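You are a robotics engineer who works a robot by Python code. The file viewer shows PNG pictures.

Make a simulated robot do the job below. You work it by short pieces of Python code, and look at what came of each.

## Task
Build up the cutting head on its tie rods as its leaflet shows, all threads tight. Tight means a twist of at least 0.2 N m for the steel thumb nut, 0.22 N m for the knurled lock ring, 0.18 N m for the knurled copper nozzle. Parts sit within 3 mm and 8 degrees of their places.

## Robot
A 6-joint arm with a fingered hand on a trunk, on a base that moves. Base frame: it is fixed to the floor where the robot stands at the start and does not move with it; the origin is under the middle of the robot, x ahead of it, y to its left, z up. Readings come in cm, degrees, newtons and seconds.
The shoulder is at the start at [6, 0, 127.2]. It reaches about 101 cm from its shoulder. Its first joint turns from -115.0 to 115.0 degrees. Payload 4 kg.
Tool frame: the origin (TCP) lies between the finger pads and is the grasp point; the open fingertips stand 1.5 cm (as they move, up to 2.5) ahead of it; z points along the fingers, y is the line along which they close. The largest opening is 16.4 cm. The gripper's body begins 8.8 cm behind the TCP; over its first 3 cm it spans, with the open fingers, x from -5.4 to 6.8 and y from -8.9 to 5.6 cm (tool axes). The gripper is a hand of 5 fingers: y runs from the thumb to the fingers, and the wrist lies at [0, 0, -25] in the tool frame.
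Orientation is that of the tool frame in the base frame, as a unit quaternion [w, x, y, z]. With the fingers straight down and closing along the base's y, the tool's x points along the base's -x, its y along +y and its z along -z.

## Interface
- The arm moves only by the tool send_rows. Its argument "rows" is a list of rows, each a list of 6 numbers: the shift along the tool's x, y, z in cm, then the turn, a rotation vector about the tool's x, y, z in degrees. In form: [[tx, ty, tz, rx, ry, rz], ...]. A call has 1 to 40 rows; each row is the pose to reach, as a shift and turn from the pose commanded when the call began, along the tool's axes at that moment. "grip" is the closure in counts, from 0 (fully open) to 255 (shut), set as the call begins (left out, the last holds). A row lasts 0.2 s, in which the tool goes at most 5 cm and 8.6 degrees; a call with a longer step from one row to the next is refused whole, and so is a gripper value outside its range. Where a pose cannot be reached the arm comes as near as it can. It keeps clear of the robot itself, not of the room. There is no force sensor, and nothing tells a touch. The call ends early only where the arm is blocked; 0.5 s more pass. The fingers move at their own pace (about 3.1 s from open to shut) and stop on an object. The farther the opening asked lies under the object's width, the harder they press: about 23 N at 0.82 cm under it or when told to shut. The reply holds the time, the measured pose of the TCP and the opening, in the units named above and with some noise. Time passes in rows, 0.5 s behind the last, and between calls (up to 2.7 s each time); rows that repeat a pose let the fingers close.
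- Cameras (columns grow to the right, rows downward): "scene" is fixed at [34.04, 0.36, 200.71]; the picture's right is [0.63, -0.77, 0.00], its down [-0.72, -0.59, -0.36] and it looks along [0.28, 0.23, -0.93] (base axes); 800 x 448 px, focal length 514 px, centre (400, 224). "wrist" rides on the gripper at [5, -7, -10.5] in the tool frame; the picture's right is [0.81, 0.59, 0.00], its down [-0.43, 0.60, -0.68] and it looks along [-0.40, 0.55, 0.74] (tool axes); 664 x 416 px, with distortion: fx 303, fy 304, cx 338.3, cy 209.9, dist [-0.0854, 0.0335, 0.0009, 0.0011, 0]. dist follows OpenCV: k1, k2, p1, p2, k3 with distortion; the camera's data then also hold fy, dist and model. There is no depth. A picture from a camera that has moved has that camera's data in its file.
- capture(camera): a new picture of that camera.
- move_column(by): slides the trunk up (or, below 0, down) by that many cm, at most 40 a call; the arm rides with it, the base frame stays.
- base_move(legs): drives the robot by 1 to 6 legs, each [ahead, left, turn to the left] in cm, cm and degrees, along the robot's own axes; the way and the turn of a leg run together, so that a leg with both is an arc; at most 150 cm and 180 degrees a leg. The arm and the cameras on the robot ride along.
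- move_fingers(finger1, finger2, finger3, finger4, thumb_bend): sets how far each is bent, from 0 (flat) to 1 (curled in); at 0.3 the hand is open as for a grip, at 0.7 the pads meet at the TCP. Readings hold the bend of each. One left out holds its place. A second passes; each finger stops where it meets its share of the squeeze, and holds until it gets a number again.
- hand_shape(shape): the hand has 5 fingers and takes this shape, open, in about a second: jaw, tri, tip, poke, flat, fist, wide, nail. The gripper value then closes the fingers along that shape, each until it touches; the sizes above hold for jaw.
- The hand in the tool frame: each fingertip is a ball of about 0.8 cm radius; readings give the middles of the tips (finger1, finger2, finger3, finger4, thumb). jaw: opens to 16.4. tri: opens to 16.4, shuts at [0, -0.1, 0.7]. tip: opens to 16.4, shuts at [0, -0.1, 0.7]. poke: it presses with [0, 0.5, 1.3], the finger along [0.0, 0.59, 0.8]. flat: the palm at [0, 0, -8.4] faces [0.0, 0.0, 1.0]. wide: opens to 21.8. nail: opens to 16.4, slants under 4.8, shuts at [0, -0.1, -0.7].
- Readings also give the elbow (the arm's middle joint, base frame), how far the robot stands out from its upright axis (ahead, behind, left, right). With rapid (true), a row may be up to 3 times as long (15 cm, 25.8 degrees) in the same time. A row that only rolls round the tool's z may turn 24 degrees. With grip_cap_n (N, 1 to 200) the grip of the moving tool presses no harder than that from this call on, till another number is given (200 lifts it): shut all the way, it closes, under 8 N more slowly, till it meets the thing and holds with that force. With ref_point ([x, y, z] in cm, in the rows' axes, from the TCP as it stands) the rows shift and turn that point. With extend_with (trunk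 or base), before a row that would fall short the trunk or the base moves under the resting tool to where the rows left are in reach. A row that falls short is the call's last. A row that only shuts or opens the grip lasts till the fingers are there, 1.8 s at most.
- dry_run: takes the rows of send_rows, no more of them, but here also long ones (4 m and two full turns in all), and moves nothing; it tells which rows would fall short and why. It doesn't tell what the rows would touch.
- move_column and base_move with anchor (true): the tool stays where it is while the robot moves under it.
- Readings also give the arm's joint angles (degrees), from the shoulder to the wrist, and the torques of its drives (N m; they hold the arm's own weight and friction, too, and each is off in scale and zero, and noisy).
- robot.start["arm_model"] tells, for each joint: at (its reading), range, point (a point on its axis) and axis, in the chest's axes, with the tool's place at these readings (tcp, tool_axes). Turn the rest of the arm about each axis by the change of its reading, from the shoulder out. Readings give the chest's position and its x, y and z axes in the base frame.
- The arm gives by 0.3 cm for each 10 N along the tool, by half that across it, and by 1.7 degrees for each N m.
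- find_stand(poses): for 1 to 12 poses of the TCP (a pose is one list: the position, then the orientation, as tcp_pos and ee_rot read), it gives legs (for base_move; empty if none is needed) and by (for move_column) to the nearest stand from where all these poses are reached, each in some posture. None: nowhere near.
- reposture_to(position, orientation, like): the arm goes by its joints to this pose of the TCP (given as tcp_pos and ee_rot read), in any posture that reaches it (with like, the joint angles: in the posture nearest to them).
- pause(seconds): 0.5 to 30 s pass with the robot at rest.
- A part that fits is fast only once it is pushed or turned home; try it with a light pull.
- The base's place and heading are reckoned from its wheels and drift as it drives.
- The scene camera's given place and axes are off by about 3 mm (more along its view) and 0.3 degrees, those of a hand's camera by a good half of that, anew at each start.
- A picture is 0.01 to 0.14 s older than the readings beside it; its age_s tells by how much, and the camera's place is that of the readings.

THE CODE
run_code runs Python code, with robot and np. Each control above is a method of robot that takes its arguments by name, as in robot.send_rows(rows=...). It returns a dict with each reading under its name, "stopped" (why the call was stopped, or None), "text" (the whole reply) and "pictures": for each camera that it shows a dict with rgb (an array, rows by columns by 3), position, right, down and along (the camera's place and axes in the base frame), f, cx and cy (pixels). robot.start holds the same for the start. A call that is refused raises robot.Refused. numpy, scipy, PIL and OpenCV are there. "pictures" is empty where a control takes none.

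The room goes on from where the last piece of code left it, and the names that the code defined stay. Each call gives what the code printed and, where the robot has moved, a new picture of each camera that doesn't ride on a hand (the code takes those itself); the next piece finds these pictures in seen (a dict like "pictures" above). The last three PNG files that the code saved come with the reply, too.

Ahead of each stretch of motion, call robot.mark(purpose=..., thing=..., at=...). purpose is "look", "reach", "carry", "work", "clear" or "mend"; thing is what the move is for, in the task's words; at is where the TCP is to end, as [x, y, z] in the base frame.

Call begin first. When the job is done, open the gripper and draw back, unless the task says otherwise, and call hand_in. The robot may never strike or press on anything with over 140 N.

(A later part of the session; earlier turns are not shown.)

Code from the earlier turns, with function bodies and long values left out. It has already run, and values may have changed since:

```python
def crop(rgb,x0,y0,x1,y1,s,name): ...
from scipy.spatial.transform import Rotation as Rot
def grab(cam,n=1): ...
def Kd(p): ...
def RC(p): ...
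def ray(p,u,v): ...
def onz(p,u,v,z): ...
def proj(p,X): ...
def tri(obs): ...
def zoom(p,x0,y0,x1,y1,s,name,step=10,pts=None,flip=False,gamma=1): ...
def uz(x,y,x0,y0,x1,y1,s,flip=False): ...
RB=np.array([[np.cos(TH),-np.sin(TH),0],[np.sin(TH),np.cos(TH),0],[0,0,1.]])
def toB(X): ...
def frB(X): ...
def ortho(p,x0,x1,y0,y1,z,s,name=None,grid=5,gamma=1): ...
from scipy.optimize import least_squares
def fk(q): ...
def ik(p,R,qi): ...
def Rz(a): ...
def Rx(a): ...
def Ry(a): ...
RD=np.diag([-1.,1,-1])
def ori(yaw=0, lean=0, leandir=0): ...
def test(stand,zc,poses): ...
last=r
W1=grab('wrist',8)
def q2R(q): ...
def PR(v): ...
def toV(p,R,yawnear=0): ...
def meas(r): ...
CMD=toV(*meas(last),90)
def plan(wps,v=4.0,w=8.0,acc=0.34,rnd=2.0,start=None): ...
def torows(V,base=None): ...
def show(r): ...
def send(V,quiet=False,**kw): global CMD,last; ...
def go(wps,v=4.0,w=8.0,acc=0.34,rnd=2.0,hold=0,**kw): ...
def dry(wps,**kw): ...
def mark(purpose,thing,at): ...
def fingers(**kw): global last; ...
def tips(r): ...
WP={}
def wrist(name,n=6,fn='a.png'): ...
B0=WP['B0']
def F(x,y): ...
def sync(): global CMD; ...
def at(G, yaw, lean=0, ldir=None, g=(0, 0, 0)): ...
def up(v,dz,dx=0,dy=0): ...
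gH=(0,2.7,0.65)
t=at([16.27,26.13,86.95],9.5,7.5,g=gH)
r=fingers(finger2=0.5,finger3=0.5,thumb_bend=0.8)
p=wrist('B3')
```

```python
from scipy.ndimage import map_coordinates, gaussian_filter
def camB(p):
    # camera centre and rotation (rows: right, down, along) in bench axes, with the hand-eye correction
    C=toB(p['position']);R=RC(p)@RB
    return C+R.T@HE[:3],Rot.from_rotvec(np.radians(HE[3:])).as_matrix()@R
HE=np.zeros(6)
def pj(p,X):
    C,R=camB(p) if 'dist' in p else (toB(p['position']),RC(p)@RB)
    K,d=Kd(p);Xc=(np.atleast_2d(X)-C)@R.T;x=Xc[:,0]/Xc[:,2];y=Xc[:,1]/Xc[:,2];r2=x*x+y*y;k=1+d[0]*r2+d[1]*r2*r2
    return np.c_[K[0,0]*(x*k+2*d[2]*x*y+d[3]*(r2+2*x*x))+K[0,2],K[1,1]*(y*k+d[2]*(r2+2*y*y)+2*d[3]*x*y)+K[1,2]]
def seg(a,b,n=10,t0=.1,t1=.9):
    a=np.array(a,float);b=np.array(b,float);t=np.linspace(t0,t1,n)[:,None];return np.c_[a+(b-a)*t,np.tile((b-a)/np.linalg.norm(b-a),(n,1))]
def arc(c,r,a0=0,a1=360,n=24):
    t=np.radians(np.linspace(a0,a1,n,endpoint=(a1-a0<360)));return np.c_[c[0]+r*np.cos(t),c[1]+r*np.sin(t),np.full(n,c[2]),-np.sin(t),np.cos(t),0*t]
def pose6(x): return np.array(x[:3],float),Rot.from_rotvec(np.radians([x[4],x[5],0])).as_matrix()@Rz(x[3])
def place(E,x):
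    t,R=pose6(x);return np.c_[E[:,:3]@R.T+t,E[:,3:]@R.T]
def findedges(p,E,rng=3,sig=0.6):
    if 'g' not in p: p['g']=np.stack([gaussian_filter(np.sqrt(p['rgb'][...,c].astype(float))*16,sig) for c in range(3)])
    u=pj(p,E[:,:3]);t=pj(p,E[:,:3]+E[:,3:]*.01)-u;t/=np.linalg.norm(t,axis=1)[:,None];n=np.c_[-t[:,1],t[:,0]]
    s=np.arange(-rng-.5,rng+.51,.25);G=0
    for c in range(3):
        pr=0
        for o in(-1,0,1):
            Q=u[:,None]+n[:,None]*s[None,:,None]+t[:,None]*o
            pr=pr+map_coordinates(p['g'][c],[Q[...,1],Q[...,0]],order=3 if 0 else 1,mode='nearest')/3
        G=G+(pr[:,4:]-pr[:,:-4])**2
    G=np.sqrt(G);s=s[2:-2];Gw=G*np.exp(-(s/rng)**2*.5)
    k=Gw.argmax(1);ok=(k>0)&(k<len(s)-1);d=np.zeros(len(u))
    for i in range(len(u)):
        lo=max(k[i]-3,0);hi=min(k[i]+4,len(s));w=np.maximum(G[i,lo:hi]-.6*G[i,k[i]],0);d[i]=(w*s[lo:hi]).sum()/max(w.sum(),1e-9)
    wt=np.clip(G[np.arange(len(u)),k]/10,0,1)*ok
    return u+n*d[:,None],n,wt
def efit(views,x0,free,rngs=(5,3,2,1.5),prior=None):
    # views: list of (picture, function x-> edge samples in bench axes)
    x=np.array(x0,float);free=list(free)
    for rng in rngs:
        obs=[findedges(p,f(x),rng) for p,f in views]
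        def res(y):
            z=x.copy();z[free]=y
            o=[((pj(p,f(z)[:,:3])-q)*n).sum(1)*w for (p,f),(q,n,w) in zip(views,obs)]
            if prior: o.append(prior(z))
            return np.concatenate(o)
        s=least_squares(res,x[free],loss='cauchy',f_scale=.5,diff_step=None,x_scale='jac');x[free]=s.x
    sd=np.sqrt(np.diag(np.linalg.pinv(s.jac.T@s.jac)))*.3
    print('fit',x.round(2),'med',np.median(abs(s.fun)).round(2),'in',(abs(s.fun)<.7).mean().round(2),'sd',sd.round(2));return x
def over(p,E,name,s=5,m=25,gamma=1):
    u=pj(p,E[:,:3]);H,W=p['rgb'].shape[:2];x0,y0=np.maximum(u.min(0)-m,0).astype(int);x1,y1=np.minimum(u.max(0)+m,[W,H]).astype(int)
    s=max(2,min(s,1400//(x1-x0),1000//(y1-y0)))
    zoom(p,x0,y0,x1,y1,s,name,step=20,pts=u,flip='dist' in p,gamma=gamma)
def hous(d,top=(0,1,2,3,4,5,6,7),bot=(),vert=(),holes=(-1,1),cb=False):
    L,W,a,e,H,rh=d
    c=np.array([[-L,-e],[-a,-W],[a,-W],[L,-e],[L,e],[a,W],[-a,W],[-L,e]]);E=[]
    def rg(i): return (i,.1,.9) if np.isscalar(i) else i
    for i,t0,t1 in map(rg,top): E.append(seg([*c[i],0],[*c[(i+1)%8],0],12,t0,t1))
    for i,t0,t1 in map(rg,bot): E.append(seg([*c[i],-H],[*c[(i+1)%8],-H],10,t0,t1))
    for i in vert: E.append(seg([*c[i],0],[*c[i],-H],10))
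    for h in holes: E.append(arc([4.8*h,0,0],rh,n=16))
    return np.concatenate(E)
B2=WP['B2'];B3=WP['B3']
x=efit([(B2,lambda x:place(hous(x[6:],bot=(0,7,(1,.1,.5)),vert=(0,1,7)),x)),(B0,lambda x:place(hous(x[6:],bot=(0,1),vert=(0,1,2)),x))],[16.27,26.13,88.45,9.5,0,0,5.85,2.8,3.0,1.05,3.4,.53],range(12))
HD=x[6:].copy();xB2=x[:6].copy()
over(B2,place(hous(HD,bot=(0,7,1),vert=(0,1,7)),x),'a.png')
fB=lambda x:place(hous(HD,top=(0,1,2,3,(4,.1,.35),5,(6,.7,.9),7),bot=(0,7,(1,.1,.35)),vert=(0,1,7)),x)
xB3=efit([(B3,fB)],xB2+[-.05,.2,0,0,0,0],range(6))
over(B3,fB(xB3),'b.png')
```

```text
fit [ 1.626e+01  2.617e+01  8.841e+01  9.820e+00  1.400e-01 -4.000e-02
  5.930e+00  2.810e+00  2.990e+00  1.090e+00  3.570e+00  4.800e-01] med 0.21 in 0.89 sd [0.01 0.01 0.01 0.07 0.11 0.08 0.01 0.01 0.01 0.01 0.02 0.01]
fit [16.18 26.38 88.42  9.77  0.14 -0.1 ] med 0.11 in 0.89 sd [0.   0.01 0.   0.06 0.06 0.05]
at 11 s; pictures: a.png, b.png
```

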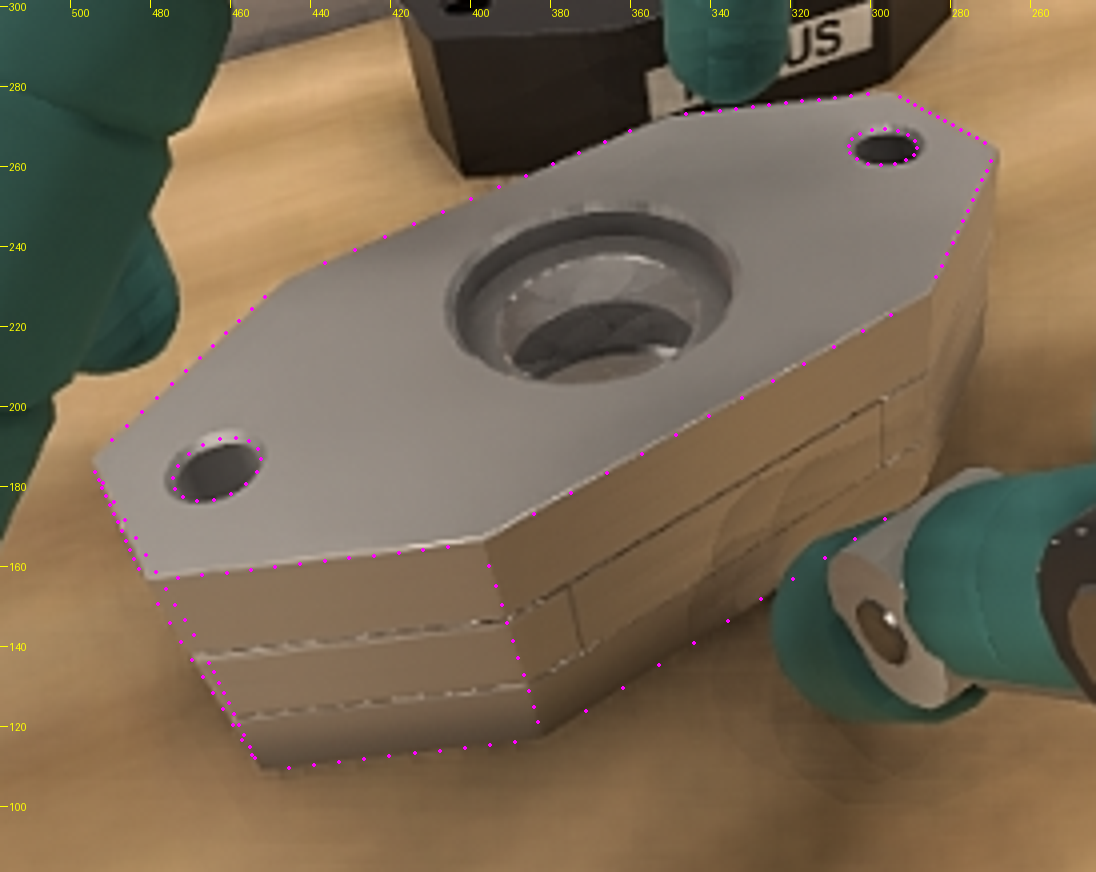

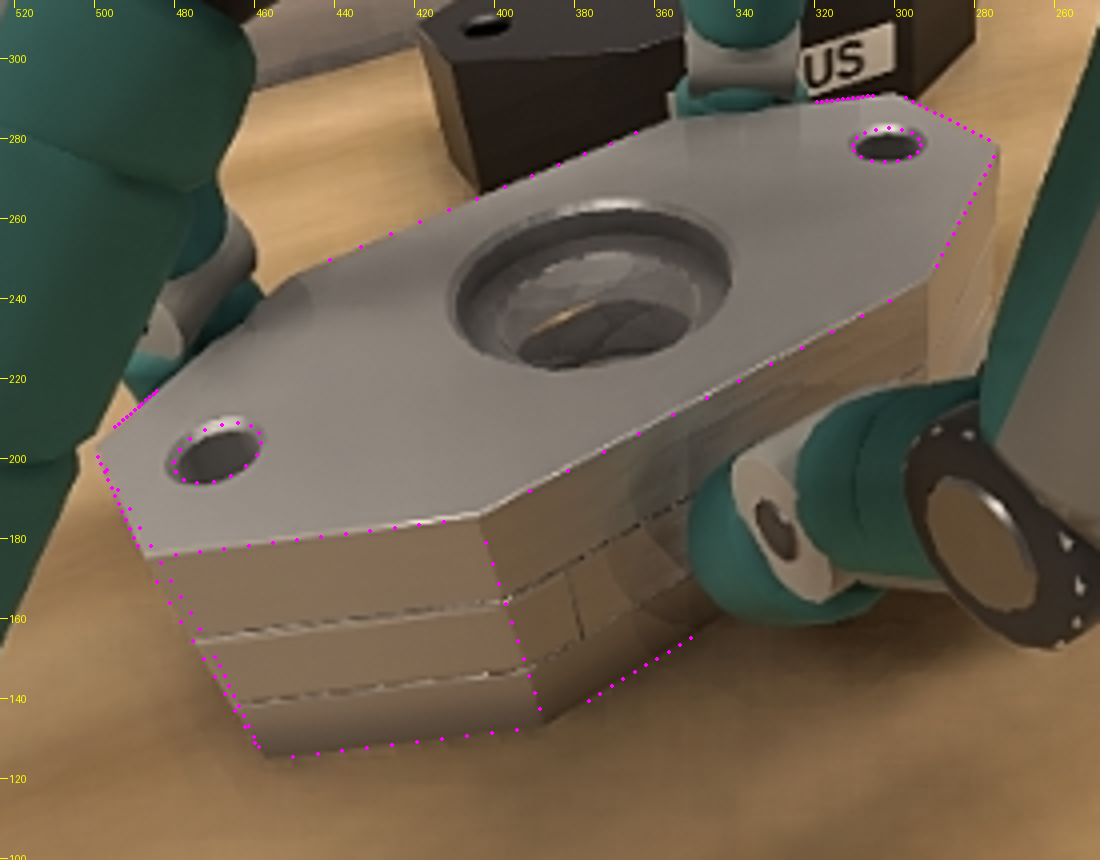

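```python
np.set_printoptions(suppress=True,linewidth=200)
def xf(v,xm,xd):
    p,R=PR(v);tm,Rm=pose6(xm);td,Rd=pose6(xd);D=Rd@Rm.T
    return toV(td+D@(p-tm),D@R,v[3]+xd[3]-xm[3])
def inhand(x,p):
    # object pose at another picture if it rides with the hand
    pass
def ride(x,p0,p1):
    C0,R0=camB(p0);C1,R1=camB(p1);t,R=pose6(x);D=R1.T@R0
    v=toV(C1+D@(t-C0),D@R@RD,x[3]+p1['cmd'][3]-p0['cmd'][3]);return v
HD=np.array([5.92,2.8,3.0,1.09,3.58,.5])
v0=toV(*meas(last),9.5)
t1=xf(v0,xB3,[0.8,0,112.8,180,0,0]);print(t1)
mark('carry','first silver window housing',xf(v0,xB3,[0.8,0,91.9,180,0,0]))
a=up(CMD,7);b=xf(v0,xB3,[12,16,108,60,0,0])
dry([a,b,t1])
go([a,b,t1],v=3.5,w=8)
tips(last)
p=wrist('R0')
```

```text
[  0.84987004   3.21203875 111.76071225 179.69954436  -7.64239005  -0.1646457 ]
25 rows
every row is in reach
fingertips at the last pose, as now bent (base frame): [[73.0, 17.9, 112.3], [61.2, 16.8, 111.5], [55.8, 23.0, 111.5], [58.8, 33.8, 111.7], [63.1, 23.9, 111.3]]
t 16.8 meas [  0.77   3.23 111.81 179.58  -7.29   0.01] d [-0.08  0.02  0.05 -0.12  0.35  0.17] w 10.12 q [-18.2, 14.3, 0.0, 117.0, 2.9, 55.6, -163.3] tq [1.32, -17.53, 0.81, -6.93, 0.07, 0.39, 0.01] chest z 127.31 
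bend [0.08, 0.39, 0.39, 0.15, 0.71] r [11.65  7.11  7.11 10.86  0.2 ] z [-1.02  1.    1.02 -0.44  0.38] lat [ 0.01 -0.11  0.17 -0.08 -0.04] w 10.12
at 17 s; pictures: scene, a.png
```

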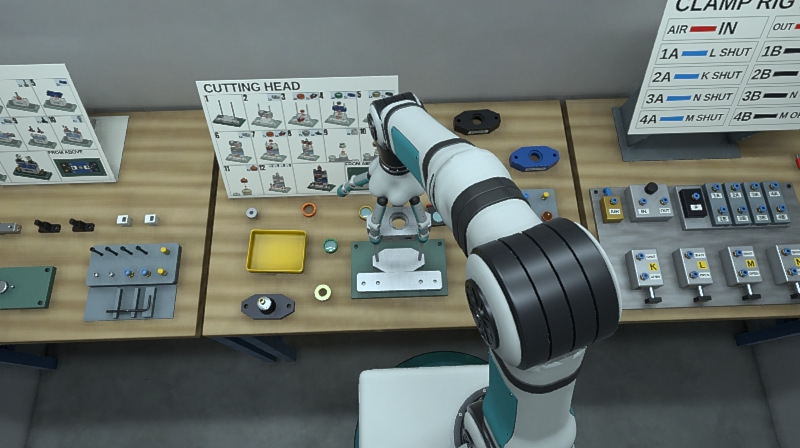

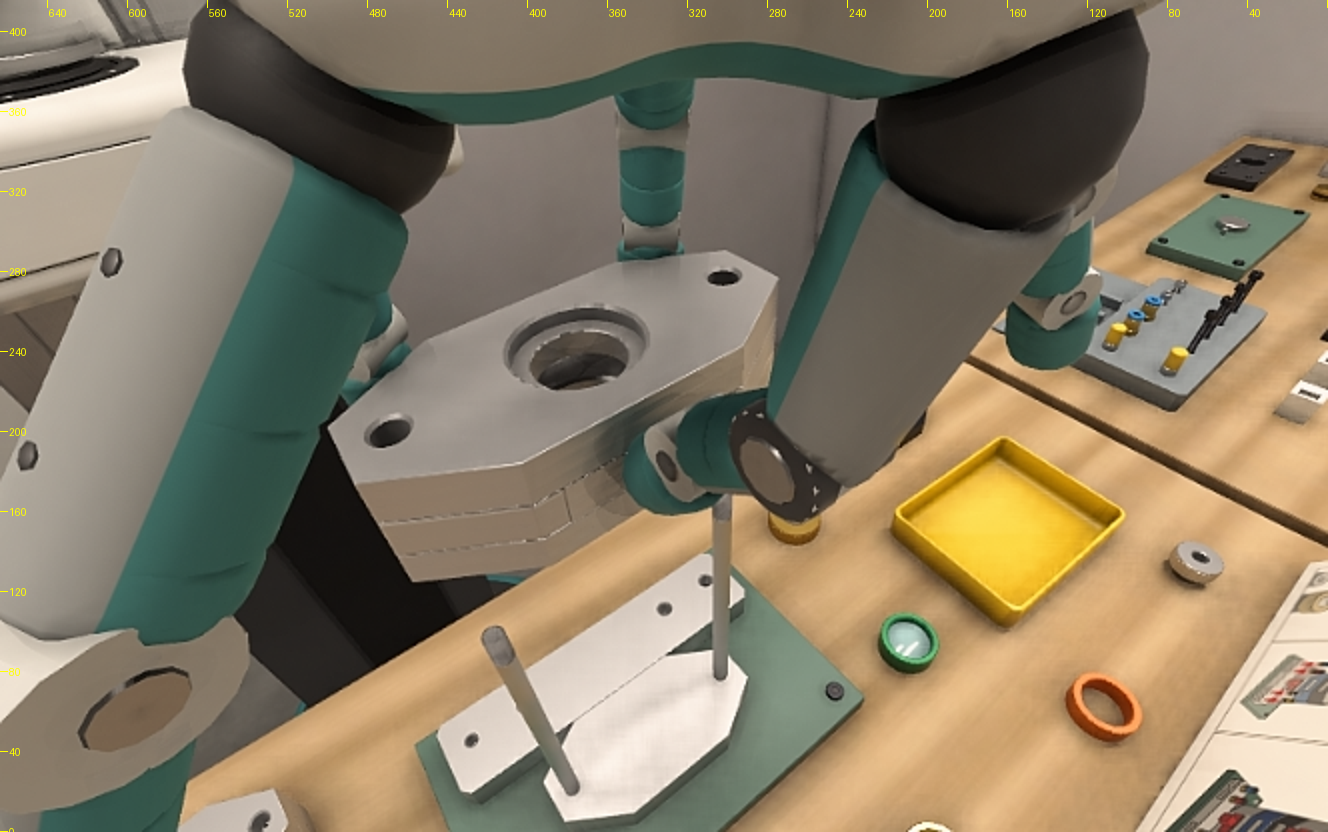

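```python
R0=WP['R0']
zoom(R0,270,0,470,180,6,'a.png',step=10,flip=True)
def cyl(p,c,r,z0,z1,n=12,sides=(1,-1),x=None):
    # silhouette of an upright cylinder at c (object frame of pose x)
    C=camB(p)[0]
    if x is not None:
        t,R=pose6(x);C=(C-t)@R
    d=C[:2]-np.array(c[:2]);D=np.linalg.norm(d);a=np.arctan2(d[1],d[0]);b=np.arccos(min(r/D,1));E=[]
    for s in sides:
        q=np.array(c[:2])+r*np.array([np.cos(a+s*b),np.sin(a+s*b)]);E.append(seg([*q,z0],[*q,z1],n,0,1))
    E=np.concatenate(E);return E if x is None else place(E,x)
for n,a,b in [('m4',(471,740),(443,465)),('m1',(706,580),None),('m2',(665,609),None),('rodR',(495,633),(441,283)),('rodRb',(572,789),(481,417)),('rodLb',(720,675),(441,359))]:
    if b: X,e=tri([(R0,*F(*a)),(W1,*F(*b))]);print(n,toB(X).round(2),e)
    else: print(n,toB(onz(R0,*F(*a),88.1)).round(2))
xh=efit([(R0,fB)],ride(xB3,B3,R0),range(6))
print(ride(xB3,B3,R0).round(2))
ortho(R0,-10,12,-9,6,88.3,60,'b.png',grid=1)
```

```text
m4 [ 8.53 -5.31 88.41] [0.147, 0.147]
m1 [-7.68 -5.41 88.1 ]
m2 [-4.43 -5.42 88.1 ]
rodR [  5.31  -0.11 103.64] [0.238, 0.238]
rodRb [ 5.39 -0.06 88.42] [0.096, 0.096]
rodLb [-4.12  0.05 88.69] [0.041, 0.041]
fit [  0.5   -0.16 112.83 179.97  -1.02  -0.03] med 0.09 in 0.94 sd [0.   0.01 0.01 0.09 0.06 0.06]
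[  0.49  -0.17 112.89 179.6    0.25   0.17]
at 17 s; pictures: a.png, b.png
```

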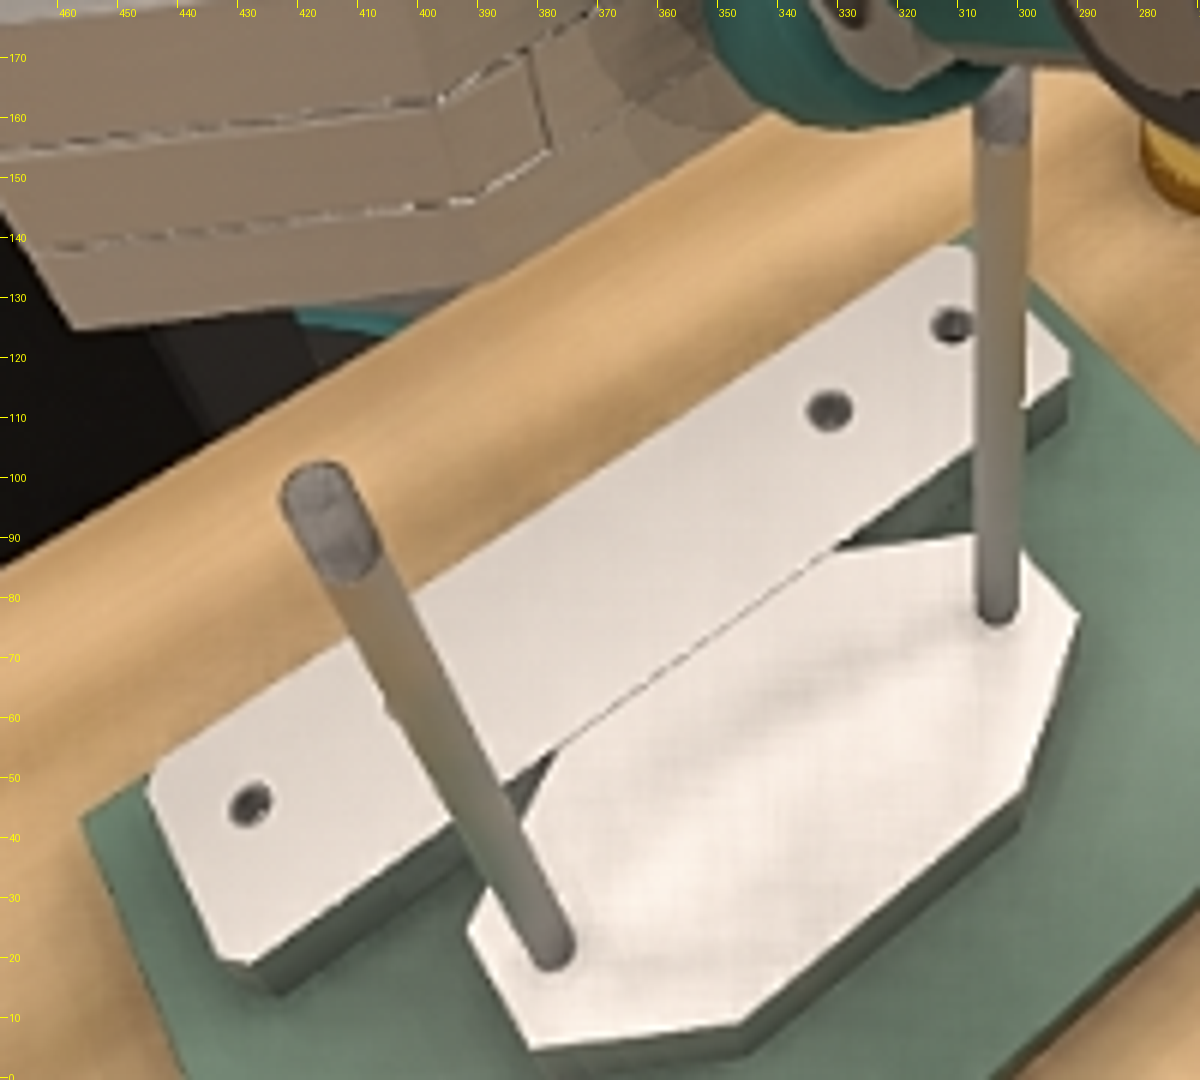

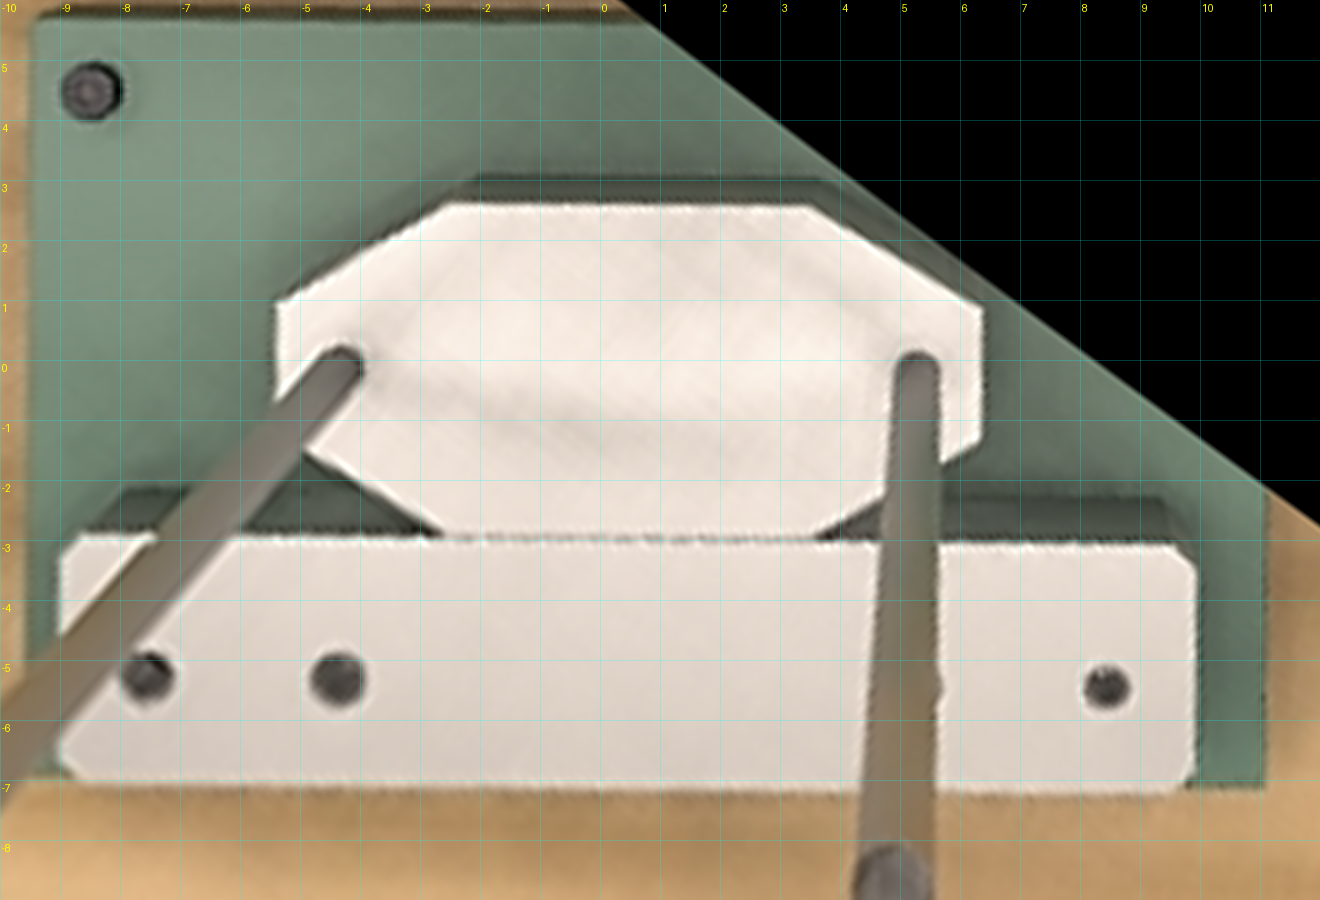

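```python
def fixR0(x):
    E=[place(hous(HD,top=((0,.6,.9),(2,.1,.45),3,4,5,6,(7,.1,.6)),holes=()),x)]
    E+=[cyl(R0,(4.8,0),x[6],.5,14.5,30,x=x),cyl(R0,(-4.8,0),x[6],.5,13.5,30,x=x)]
    E+=[place(arc([h,x[7],x[8]],r,n=12),x) for h,r in[(-8,.42),(-4.8,.45),(8,.36)]]
    return np.concatenate(E)
xF=efit([(R0,fixR0)],[.48,-.17,88.3,-.4,0,0,.39,-5.15,0],[0,1,2,3,4,5,6,7],rngs=(3,2,1.5))
xF0=efit([(R0,fixR0)],[.48,-.17,88.3,-.4,0,0,.39,-5.15,0],[0,1,2,3,6,7],rngs=(3,2,1.5))
over(R0,np.r_[fixR0(xF),place(arc([4.8,0,15.3],.39),xF)],'a.png')
t,R=pose6(xF);print(t+R@[4.8,0,15.3],t+R@[-4.8,0,15.3])
t,R=pose6(xh);print(t+R@[-4.8,0,-3.58],t+R@[4.8,0,-3.58])
```

```text
fit [ 0.47 -0.25 88.13 -0.65 -0.27  0.08  0.4  -5.2   0.  ] med 0.13 in 0.97 sd [0.01 0.01 0.03 0.07 0.08 0.04 0.   0.02]
fit [ 0.48 -0.23 88.18 -0.73  0.    0.    0.4  -5.21  0.  ] med 0.14 in 0.97 sd [0.   0.01 0.02 0.06 0.   0.02]
[  5.29256782  -0.23132653 103.42266546] [ -4.30680144  -0.1219758  103.43500565]
[  5.30028367  -0.22943721 109.24971542] [ -4.29971383  -0.22416722 109.2452289 ]
at 17 s; pictures: a.png
```

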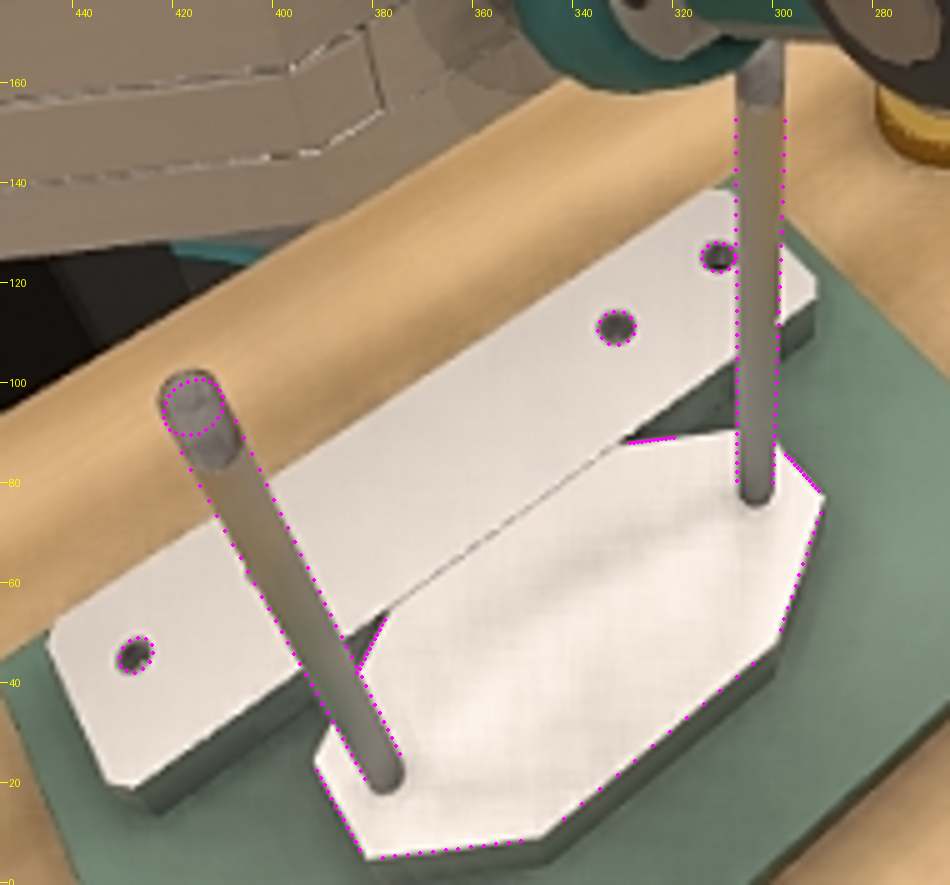

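```python
def above(xF,h,yaw=0):
    t,R=pose6(xF);return np.r_[t+R@[0,0,h],xF[3]+yaw,xF[4],xF[5]]
xFm=(xF[:6]+xF0[:6])/2
go([xf(CMD,xh,above(xFm,15.5+.6+3.58,180))],v=2.5)
R1=wrist('R1')
xh1=efit([(R1,fB)],ride(xh,R0,R1),range(6))
def fixR1(x,p=R1,zt=(11,8)):
    E=[place(hous(HD,top=((0,.6,.9),(2,.1,.3),3,4,5,6,(7,.1,.6)),holes=()),x)]
    E+=[cyl(p,(4.8,0),.4,.5,zt[0],30,x=x),cyl(p,(-4.8,0),.4,.5,zt[1],20,x=x)]
    return np.concatenate(E)
xF1=efit([(R1,fixR1)],xFm,[0,1,2,3,4,5],rngs=(3,2,1.5))
over(R1,np.r_[fixR1(xF1),fB(xh1)],'b.png')
def cmp(xF,xh,H,h=15.5):
    t,R=pose6(xF);a=np.array([t+R@[4.8,0,h],t+R@[-4.8,0,h]]);t,R=pose6(xh);b=np.array([t+R@[4.8,0,-H],t+R@[-4.8,0,-H]])
    if b[0,0]<b[1,0]: b=b[::-1]
    print('holes-rods',(b-a).round(2).tolist())
cmp(xF1,xh1,3.58);cmp(xFm,xh1,3.58)
```

```text
t 18.4 meas [  0.8    3.32 106.94 178.86  -6.46   0.17] d [-0.08  0.13  0.12 -0.19  0.3   0.19] w 10.12 q [-18.2, 19.0, 0.0, 119.2, 3.0, 47.9, -163.1] tq [0.87, -19.05, 0.8, -6.02, 0.14, 0.16, 0.0] chest z 127.31 
fit [  0.52  -0.13 107.9  179.3   -0.38   0.07] med 0.08 in 0.93 sd [0.   0.01 0.01 0.09 0.06 0.06]
fit [ 0.45 -0.28 88.19 -0.65 -0.45  0.13] med 0.11 in 0.97 sd [0.01 0.01 0.03 0.08 0.15 0.05]
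holes-rods [[0.03, -0.0, 0.63], [0.03, 0.01, 0.62]]
holes-rods [[0.03, 0.05, 0.66], [0.03, 0.05, 0.66]]
at 18 s; pictures: scene, a.png, b.png
```

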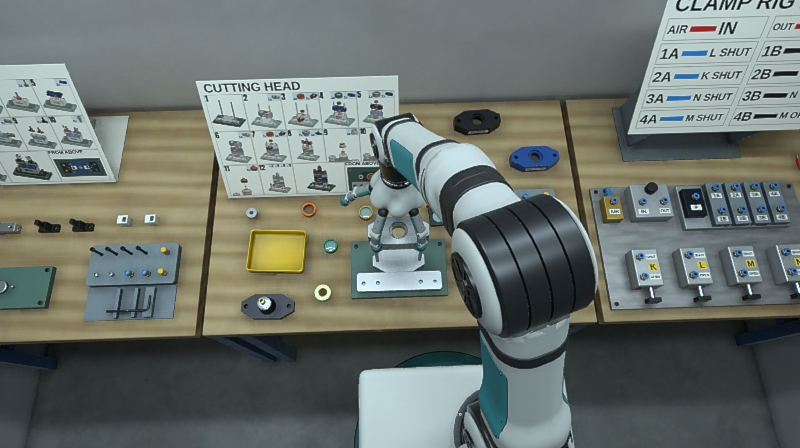

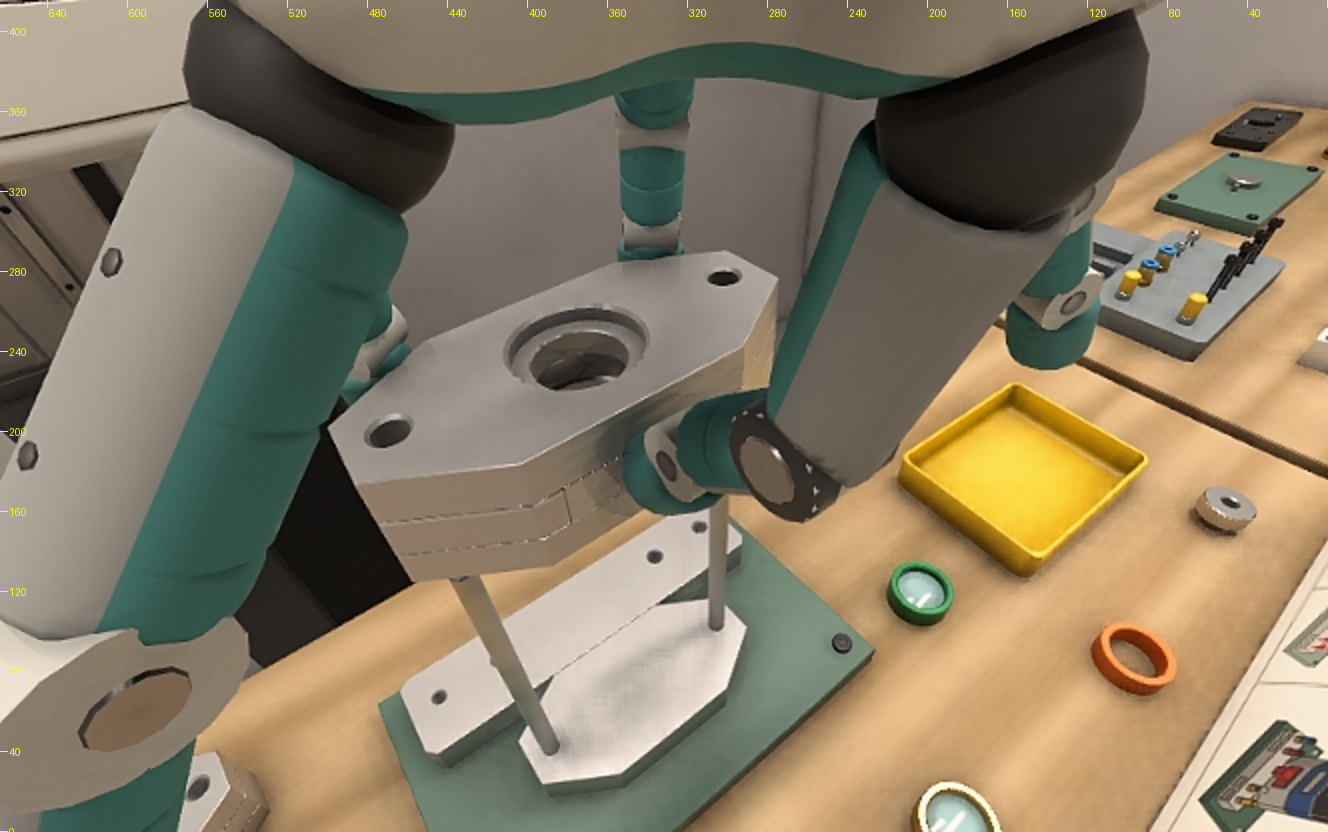

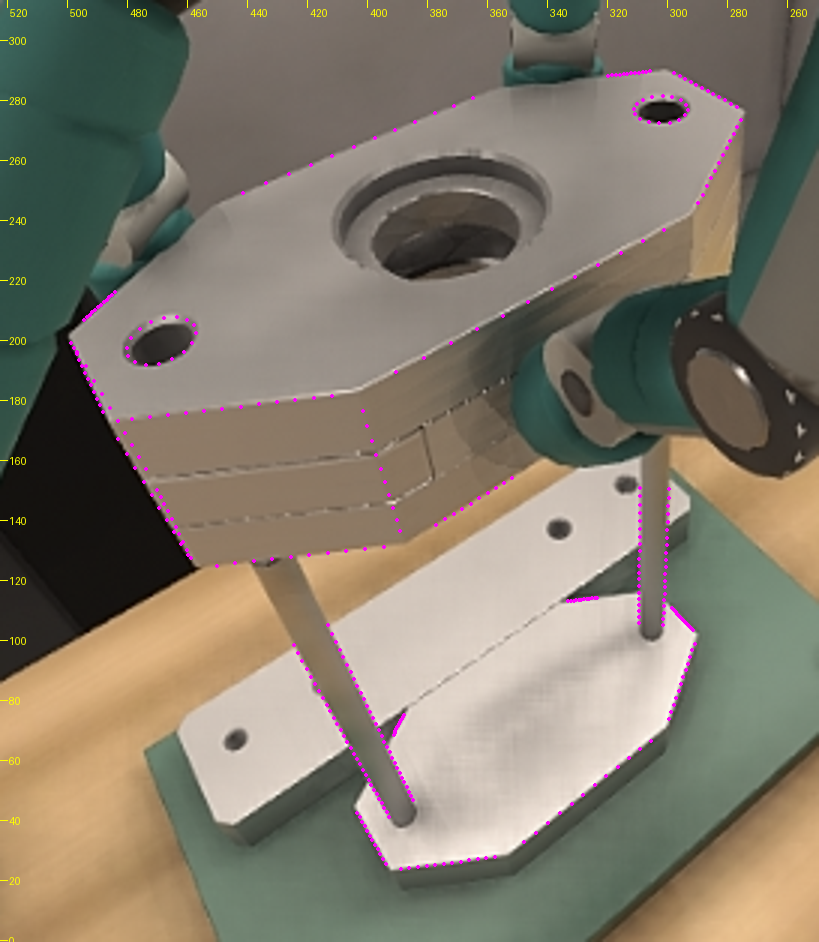

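```python
go([up(CMD,-1.7,-.03,-.03)],v=.6)
p=wrist('R2',fn=None)
xh2=efit([(p,fB)],ride(xh1,R1,p),range(6));print(ride(xh1,R1,p).round(2))
ok=np.abs(xh2-ride(xh1,R1,p))[:3].max()<.1 and abs(last['tcp_pos'][2]-CMD[2])<.3
if ok:
    go([up(CMD,-9.5,0,-.03)],v=1.6)
    p=wrist('R3')
```

```text
t 19.6 meas [  0.67   3.03 105.21 178.86  -6.41   0.06] d [-0.18 -0.13  0.09 -0.19  0.35  0.09] w 10.12 q [-18.4, 20.9, 0.0, 119.6, 3.1, 45.6, -163.0] tq [1.05, -19.43, 0.82, -5.82, 0.19, 0.18, -0.05] chest z 127.31 
fit [  0.47  -0.25 106.09 179.51  -0.26  -0.17] med 0.09 in 0.89 sd [0.   0.01 0.01 0.1  0.07 0.07]
[  0.48  -0.27 106.08 179.28  -0.37   0.  ]
t 21.6 meas [  0.68   3.33  95.63 178.86  -6.41   0.06] d [-0.17  0.2   0.01 -0.19  0.35  0.09] w 10.1 q [-18.3, 33.4, 0.0, 118.7, 3.9, 33.9, -164.2] tq [1.19, -21.45, 0.82, -4.83, 0.12, 0.11, -0.02] chest z 127.31
at 22 s; pictures: scene, a.png
```

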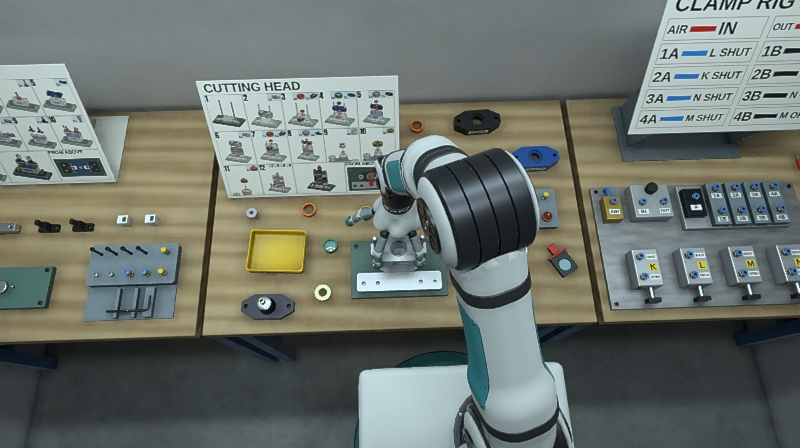

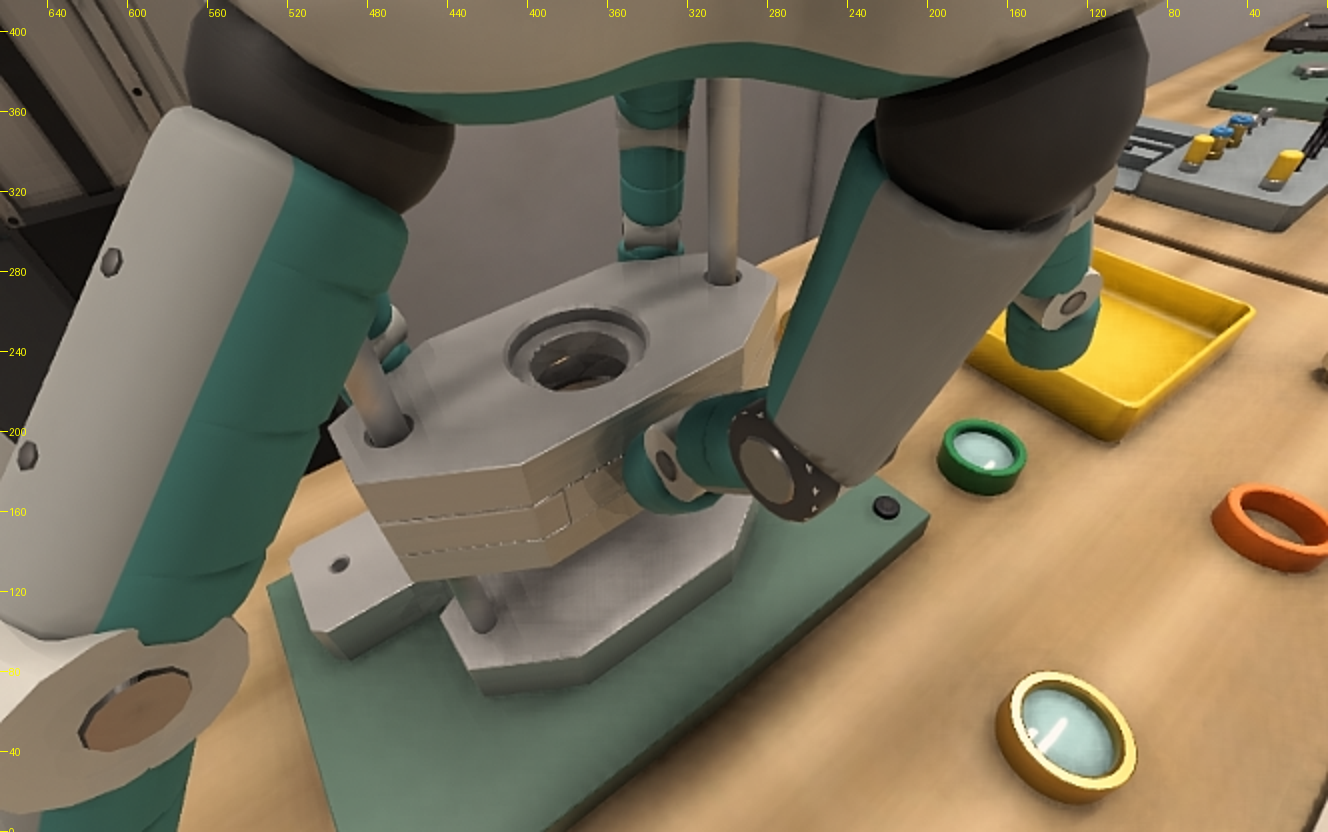

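```python
offs=np.array([q2R(p['r']['ee_rot']).T@(p['position']-p['r']['tcp_pos']) for p in WP.values()]);print(offs.round(2),offs.mean(0))
Ms=np.array([RC(p)@q2R(p['r']['ee_rot']) for p in WP.values()]);MC=Rot.from_matrix(Ms).mean().as_matrix();print(MC.round(4),np.degrees((Rot.from_matrix(Ms)*Rot.from_matrix(MC).inv()).as_rotvec()).round(2))
R3=WP['R3'];xh3=ride(xh2,WP['R2'],R3);print(xh3)
go([up(CMD,-2.2)],v=.8)
p=wrist('R4',fn=None);x=ride(xh3,R3,p);print(x)
if abs(x[2]-(xh3[2]-2.2))<.15:
    go([up(CMD,-(x[2]-91.75)-.1)],v=.8)
    p=wrist('R5');print(ride(xh3,R3,p))
```

```text
[[  5.17  -6.86 -10.66]
 [  5.26  -6.92 -10.48]
 [  5.25  -6.91 -10.49]
 [  5.13  -6.93 -10.46]
 [  5.15  -6.98 -10.45]
 [  4.98  -6.79 -10.46]
 [  4.97  -6.77 -10.45]
 [  5.06  -6.94 -10.37]
 [  5.13  -6.73 -10.45]] [  5.12197927  -6.86994904 -10.47453833]
[[ 0.8093  0.5873 -0.0005]
 [-0.4318  0.5944 -0.6784]
 [-0.3982  0.5493  0.7347]] [[-0.05 -0.    0.06]
 [ 0.1   0.07 -0.04]
 [ 0.07  0.08 -0.03]
 [ 0.01 -0.01 -0.13]
 [-0.14 -0.07  0.15]
 [-0.02  0.1  -0.06]
 [-0.01 -0.09 -0.01]
 [ 0.04 -0.07 -0.02]
 [-0.   -0.01  0.08]]
[  0.54082002  -0.13586407  96.5982082  179.53666604  -0.15321454  -0.10456896]
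t 23.1 meas [  0.76   3.21  93.55 178.86  -6.41   0.06] d [-0.09  0.07  0.13 -0.19  0.35  0.09] w 10.1 q [-18.3, 36.5, 0.0, 118.0, 4.2, 31.6, -164.5] tq [1.17, -22.55, 0.71, -4.25, 0.01, 0.0, -0.01] chest z 127.32 
[  0.53422182  -0.05801601  94.48398165 179.45751369  -0.20434488  -0.14874288]
t 24.5 meas [  0.68   3.23  90.82 178.96  -6.42   0.06] d [-0.17  0.1   0.23 -0.08  0.35  0.08] w 10.1 q [-18.4, 40.4, 0.0, 116.8, 4.6, 28.9, -164.9] tq [1.28, -19.85, 0.89, -3.63, 0.32, 0.01, -0.05] chest z 127.33 
[  0.48600381  -0.18398283  91.74558139 179.56220047  -0.20163253  -0.02127061]
at 25 s; pictures: scene, a.png
```

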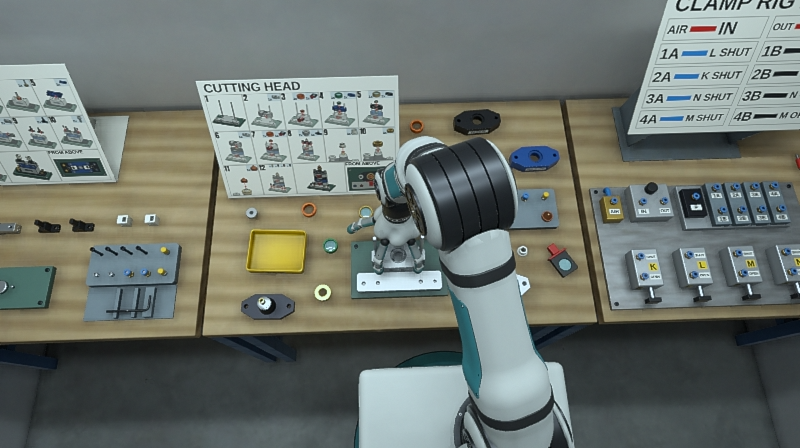

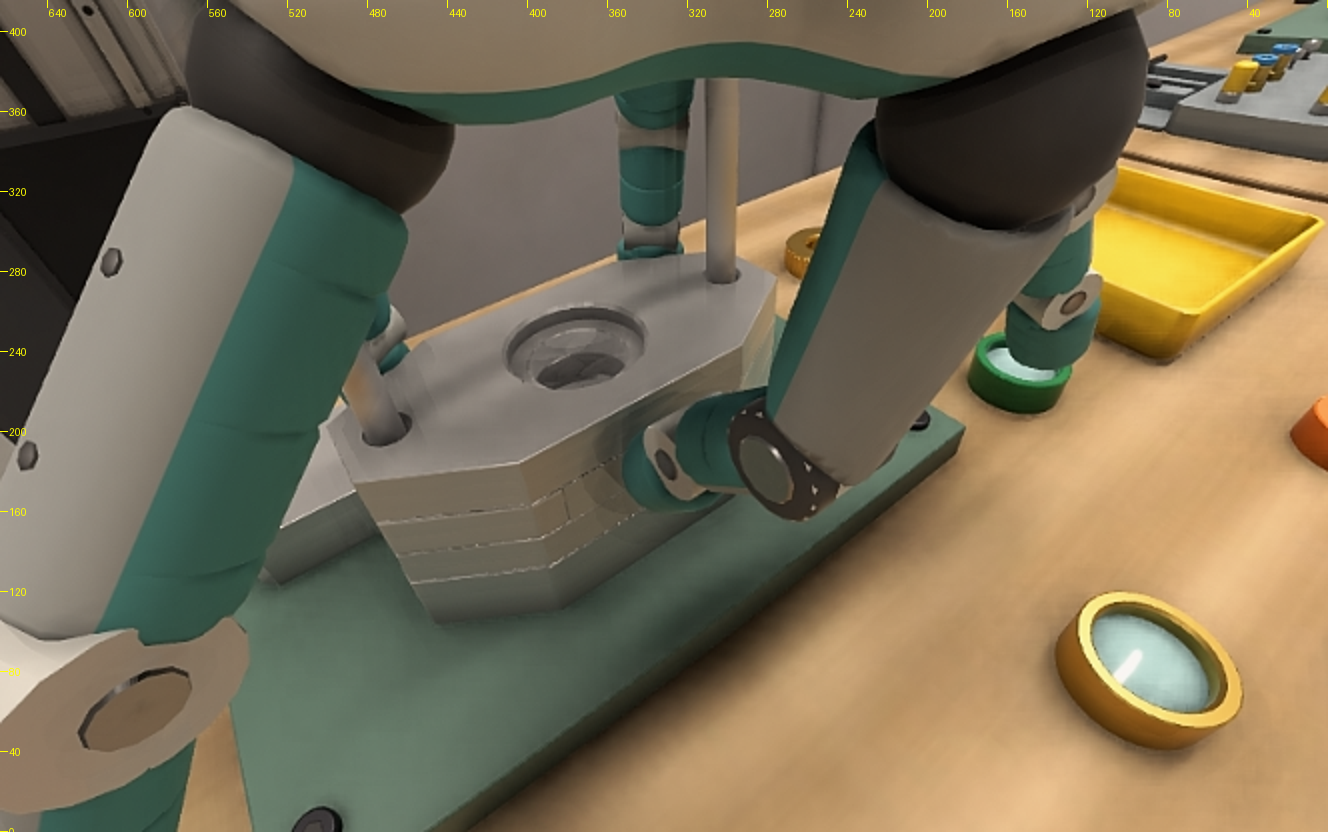

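```python
mark('clear','first silver window housing',up(CMD,16))
fingers(finger2=0.33,finger3=0.33,thumb_bend=0.08,finger4=0.08)
R6=wrist('R6',fn='b.png')
gR=(0,3.3,0.7)
ring1=np.array([-20.8,13.95,85.9])
t=at(ring1+[0,-2,9],15,6,g=gR)
a=up(CMD,16.5)
b=np.r_[-14,4,107,60,3,3]
dry([a,b,t])
go([a],v=3.5)
mark('reach','first orange seal ring',at(ring1,15,6,g=gR))
go([b,t],v=4,w=8.2)
tips(last)
p=wrist('G0')
```

```text
bend [0.08, 0.33, 0.33, 0.09, 0.56] r [11.65  8.39  8.42 11.58  6.25] z [-1.02  0.75  0.69 -0.99  1.35] lat [ 0.01 -0.    0.02  0.06  0.03] w 10.1
27 rows
every row is in reach
fingertips at the last pose, as now bent (base frame): [[42.2, 46.2, 96.0], [53.1, 51.6, 95.4], [61.3, 46.1, 95.4], [60.6, 34.1, 95.9], [50.0, 38.0, 93.3]]
t 27.6 meas [  0.88   3.2  107.03 178.96  -6.46   0.16] d [ 0.03  0.07 -0.06 -0.08  0.3   0.18] w 12.16 q [-18.0, 18.8, 0.0, 119.0, 3.0, 48.3, -163.2] tq [1.22, -16.43, 0.64, -5.82, 0.06, 0.09, -0.01] chest z 127.32 
t 32.7 meas [-20.11   8.8   95.28  14.85   6.01   1.83] d [-0.18  0.09  0.03 -0.15  0.21  0.28] w 12.16 q [-38.6, 43.7, 0.0, 98.9, -4.3, 31.6, 27.0] tq [1.71, -24.42, 0.71, -5.07, 0.15, -0.29, -0.04] chest z 127.18 
bend [0.08, 0.33, 0.33, 0.09, 0.09] r [11.65  8.39  8.42 11.58 11.58] z [-1.02  0.75  0.69 -0.99 -1.09] lat [ 0.01 -0.    0.02  0.06  0.02] w 12.16
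at 33 s; pictures: scene, b.png, a.png
```

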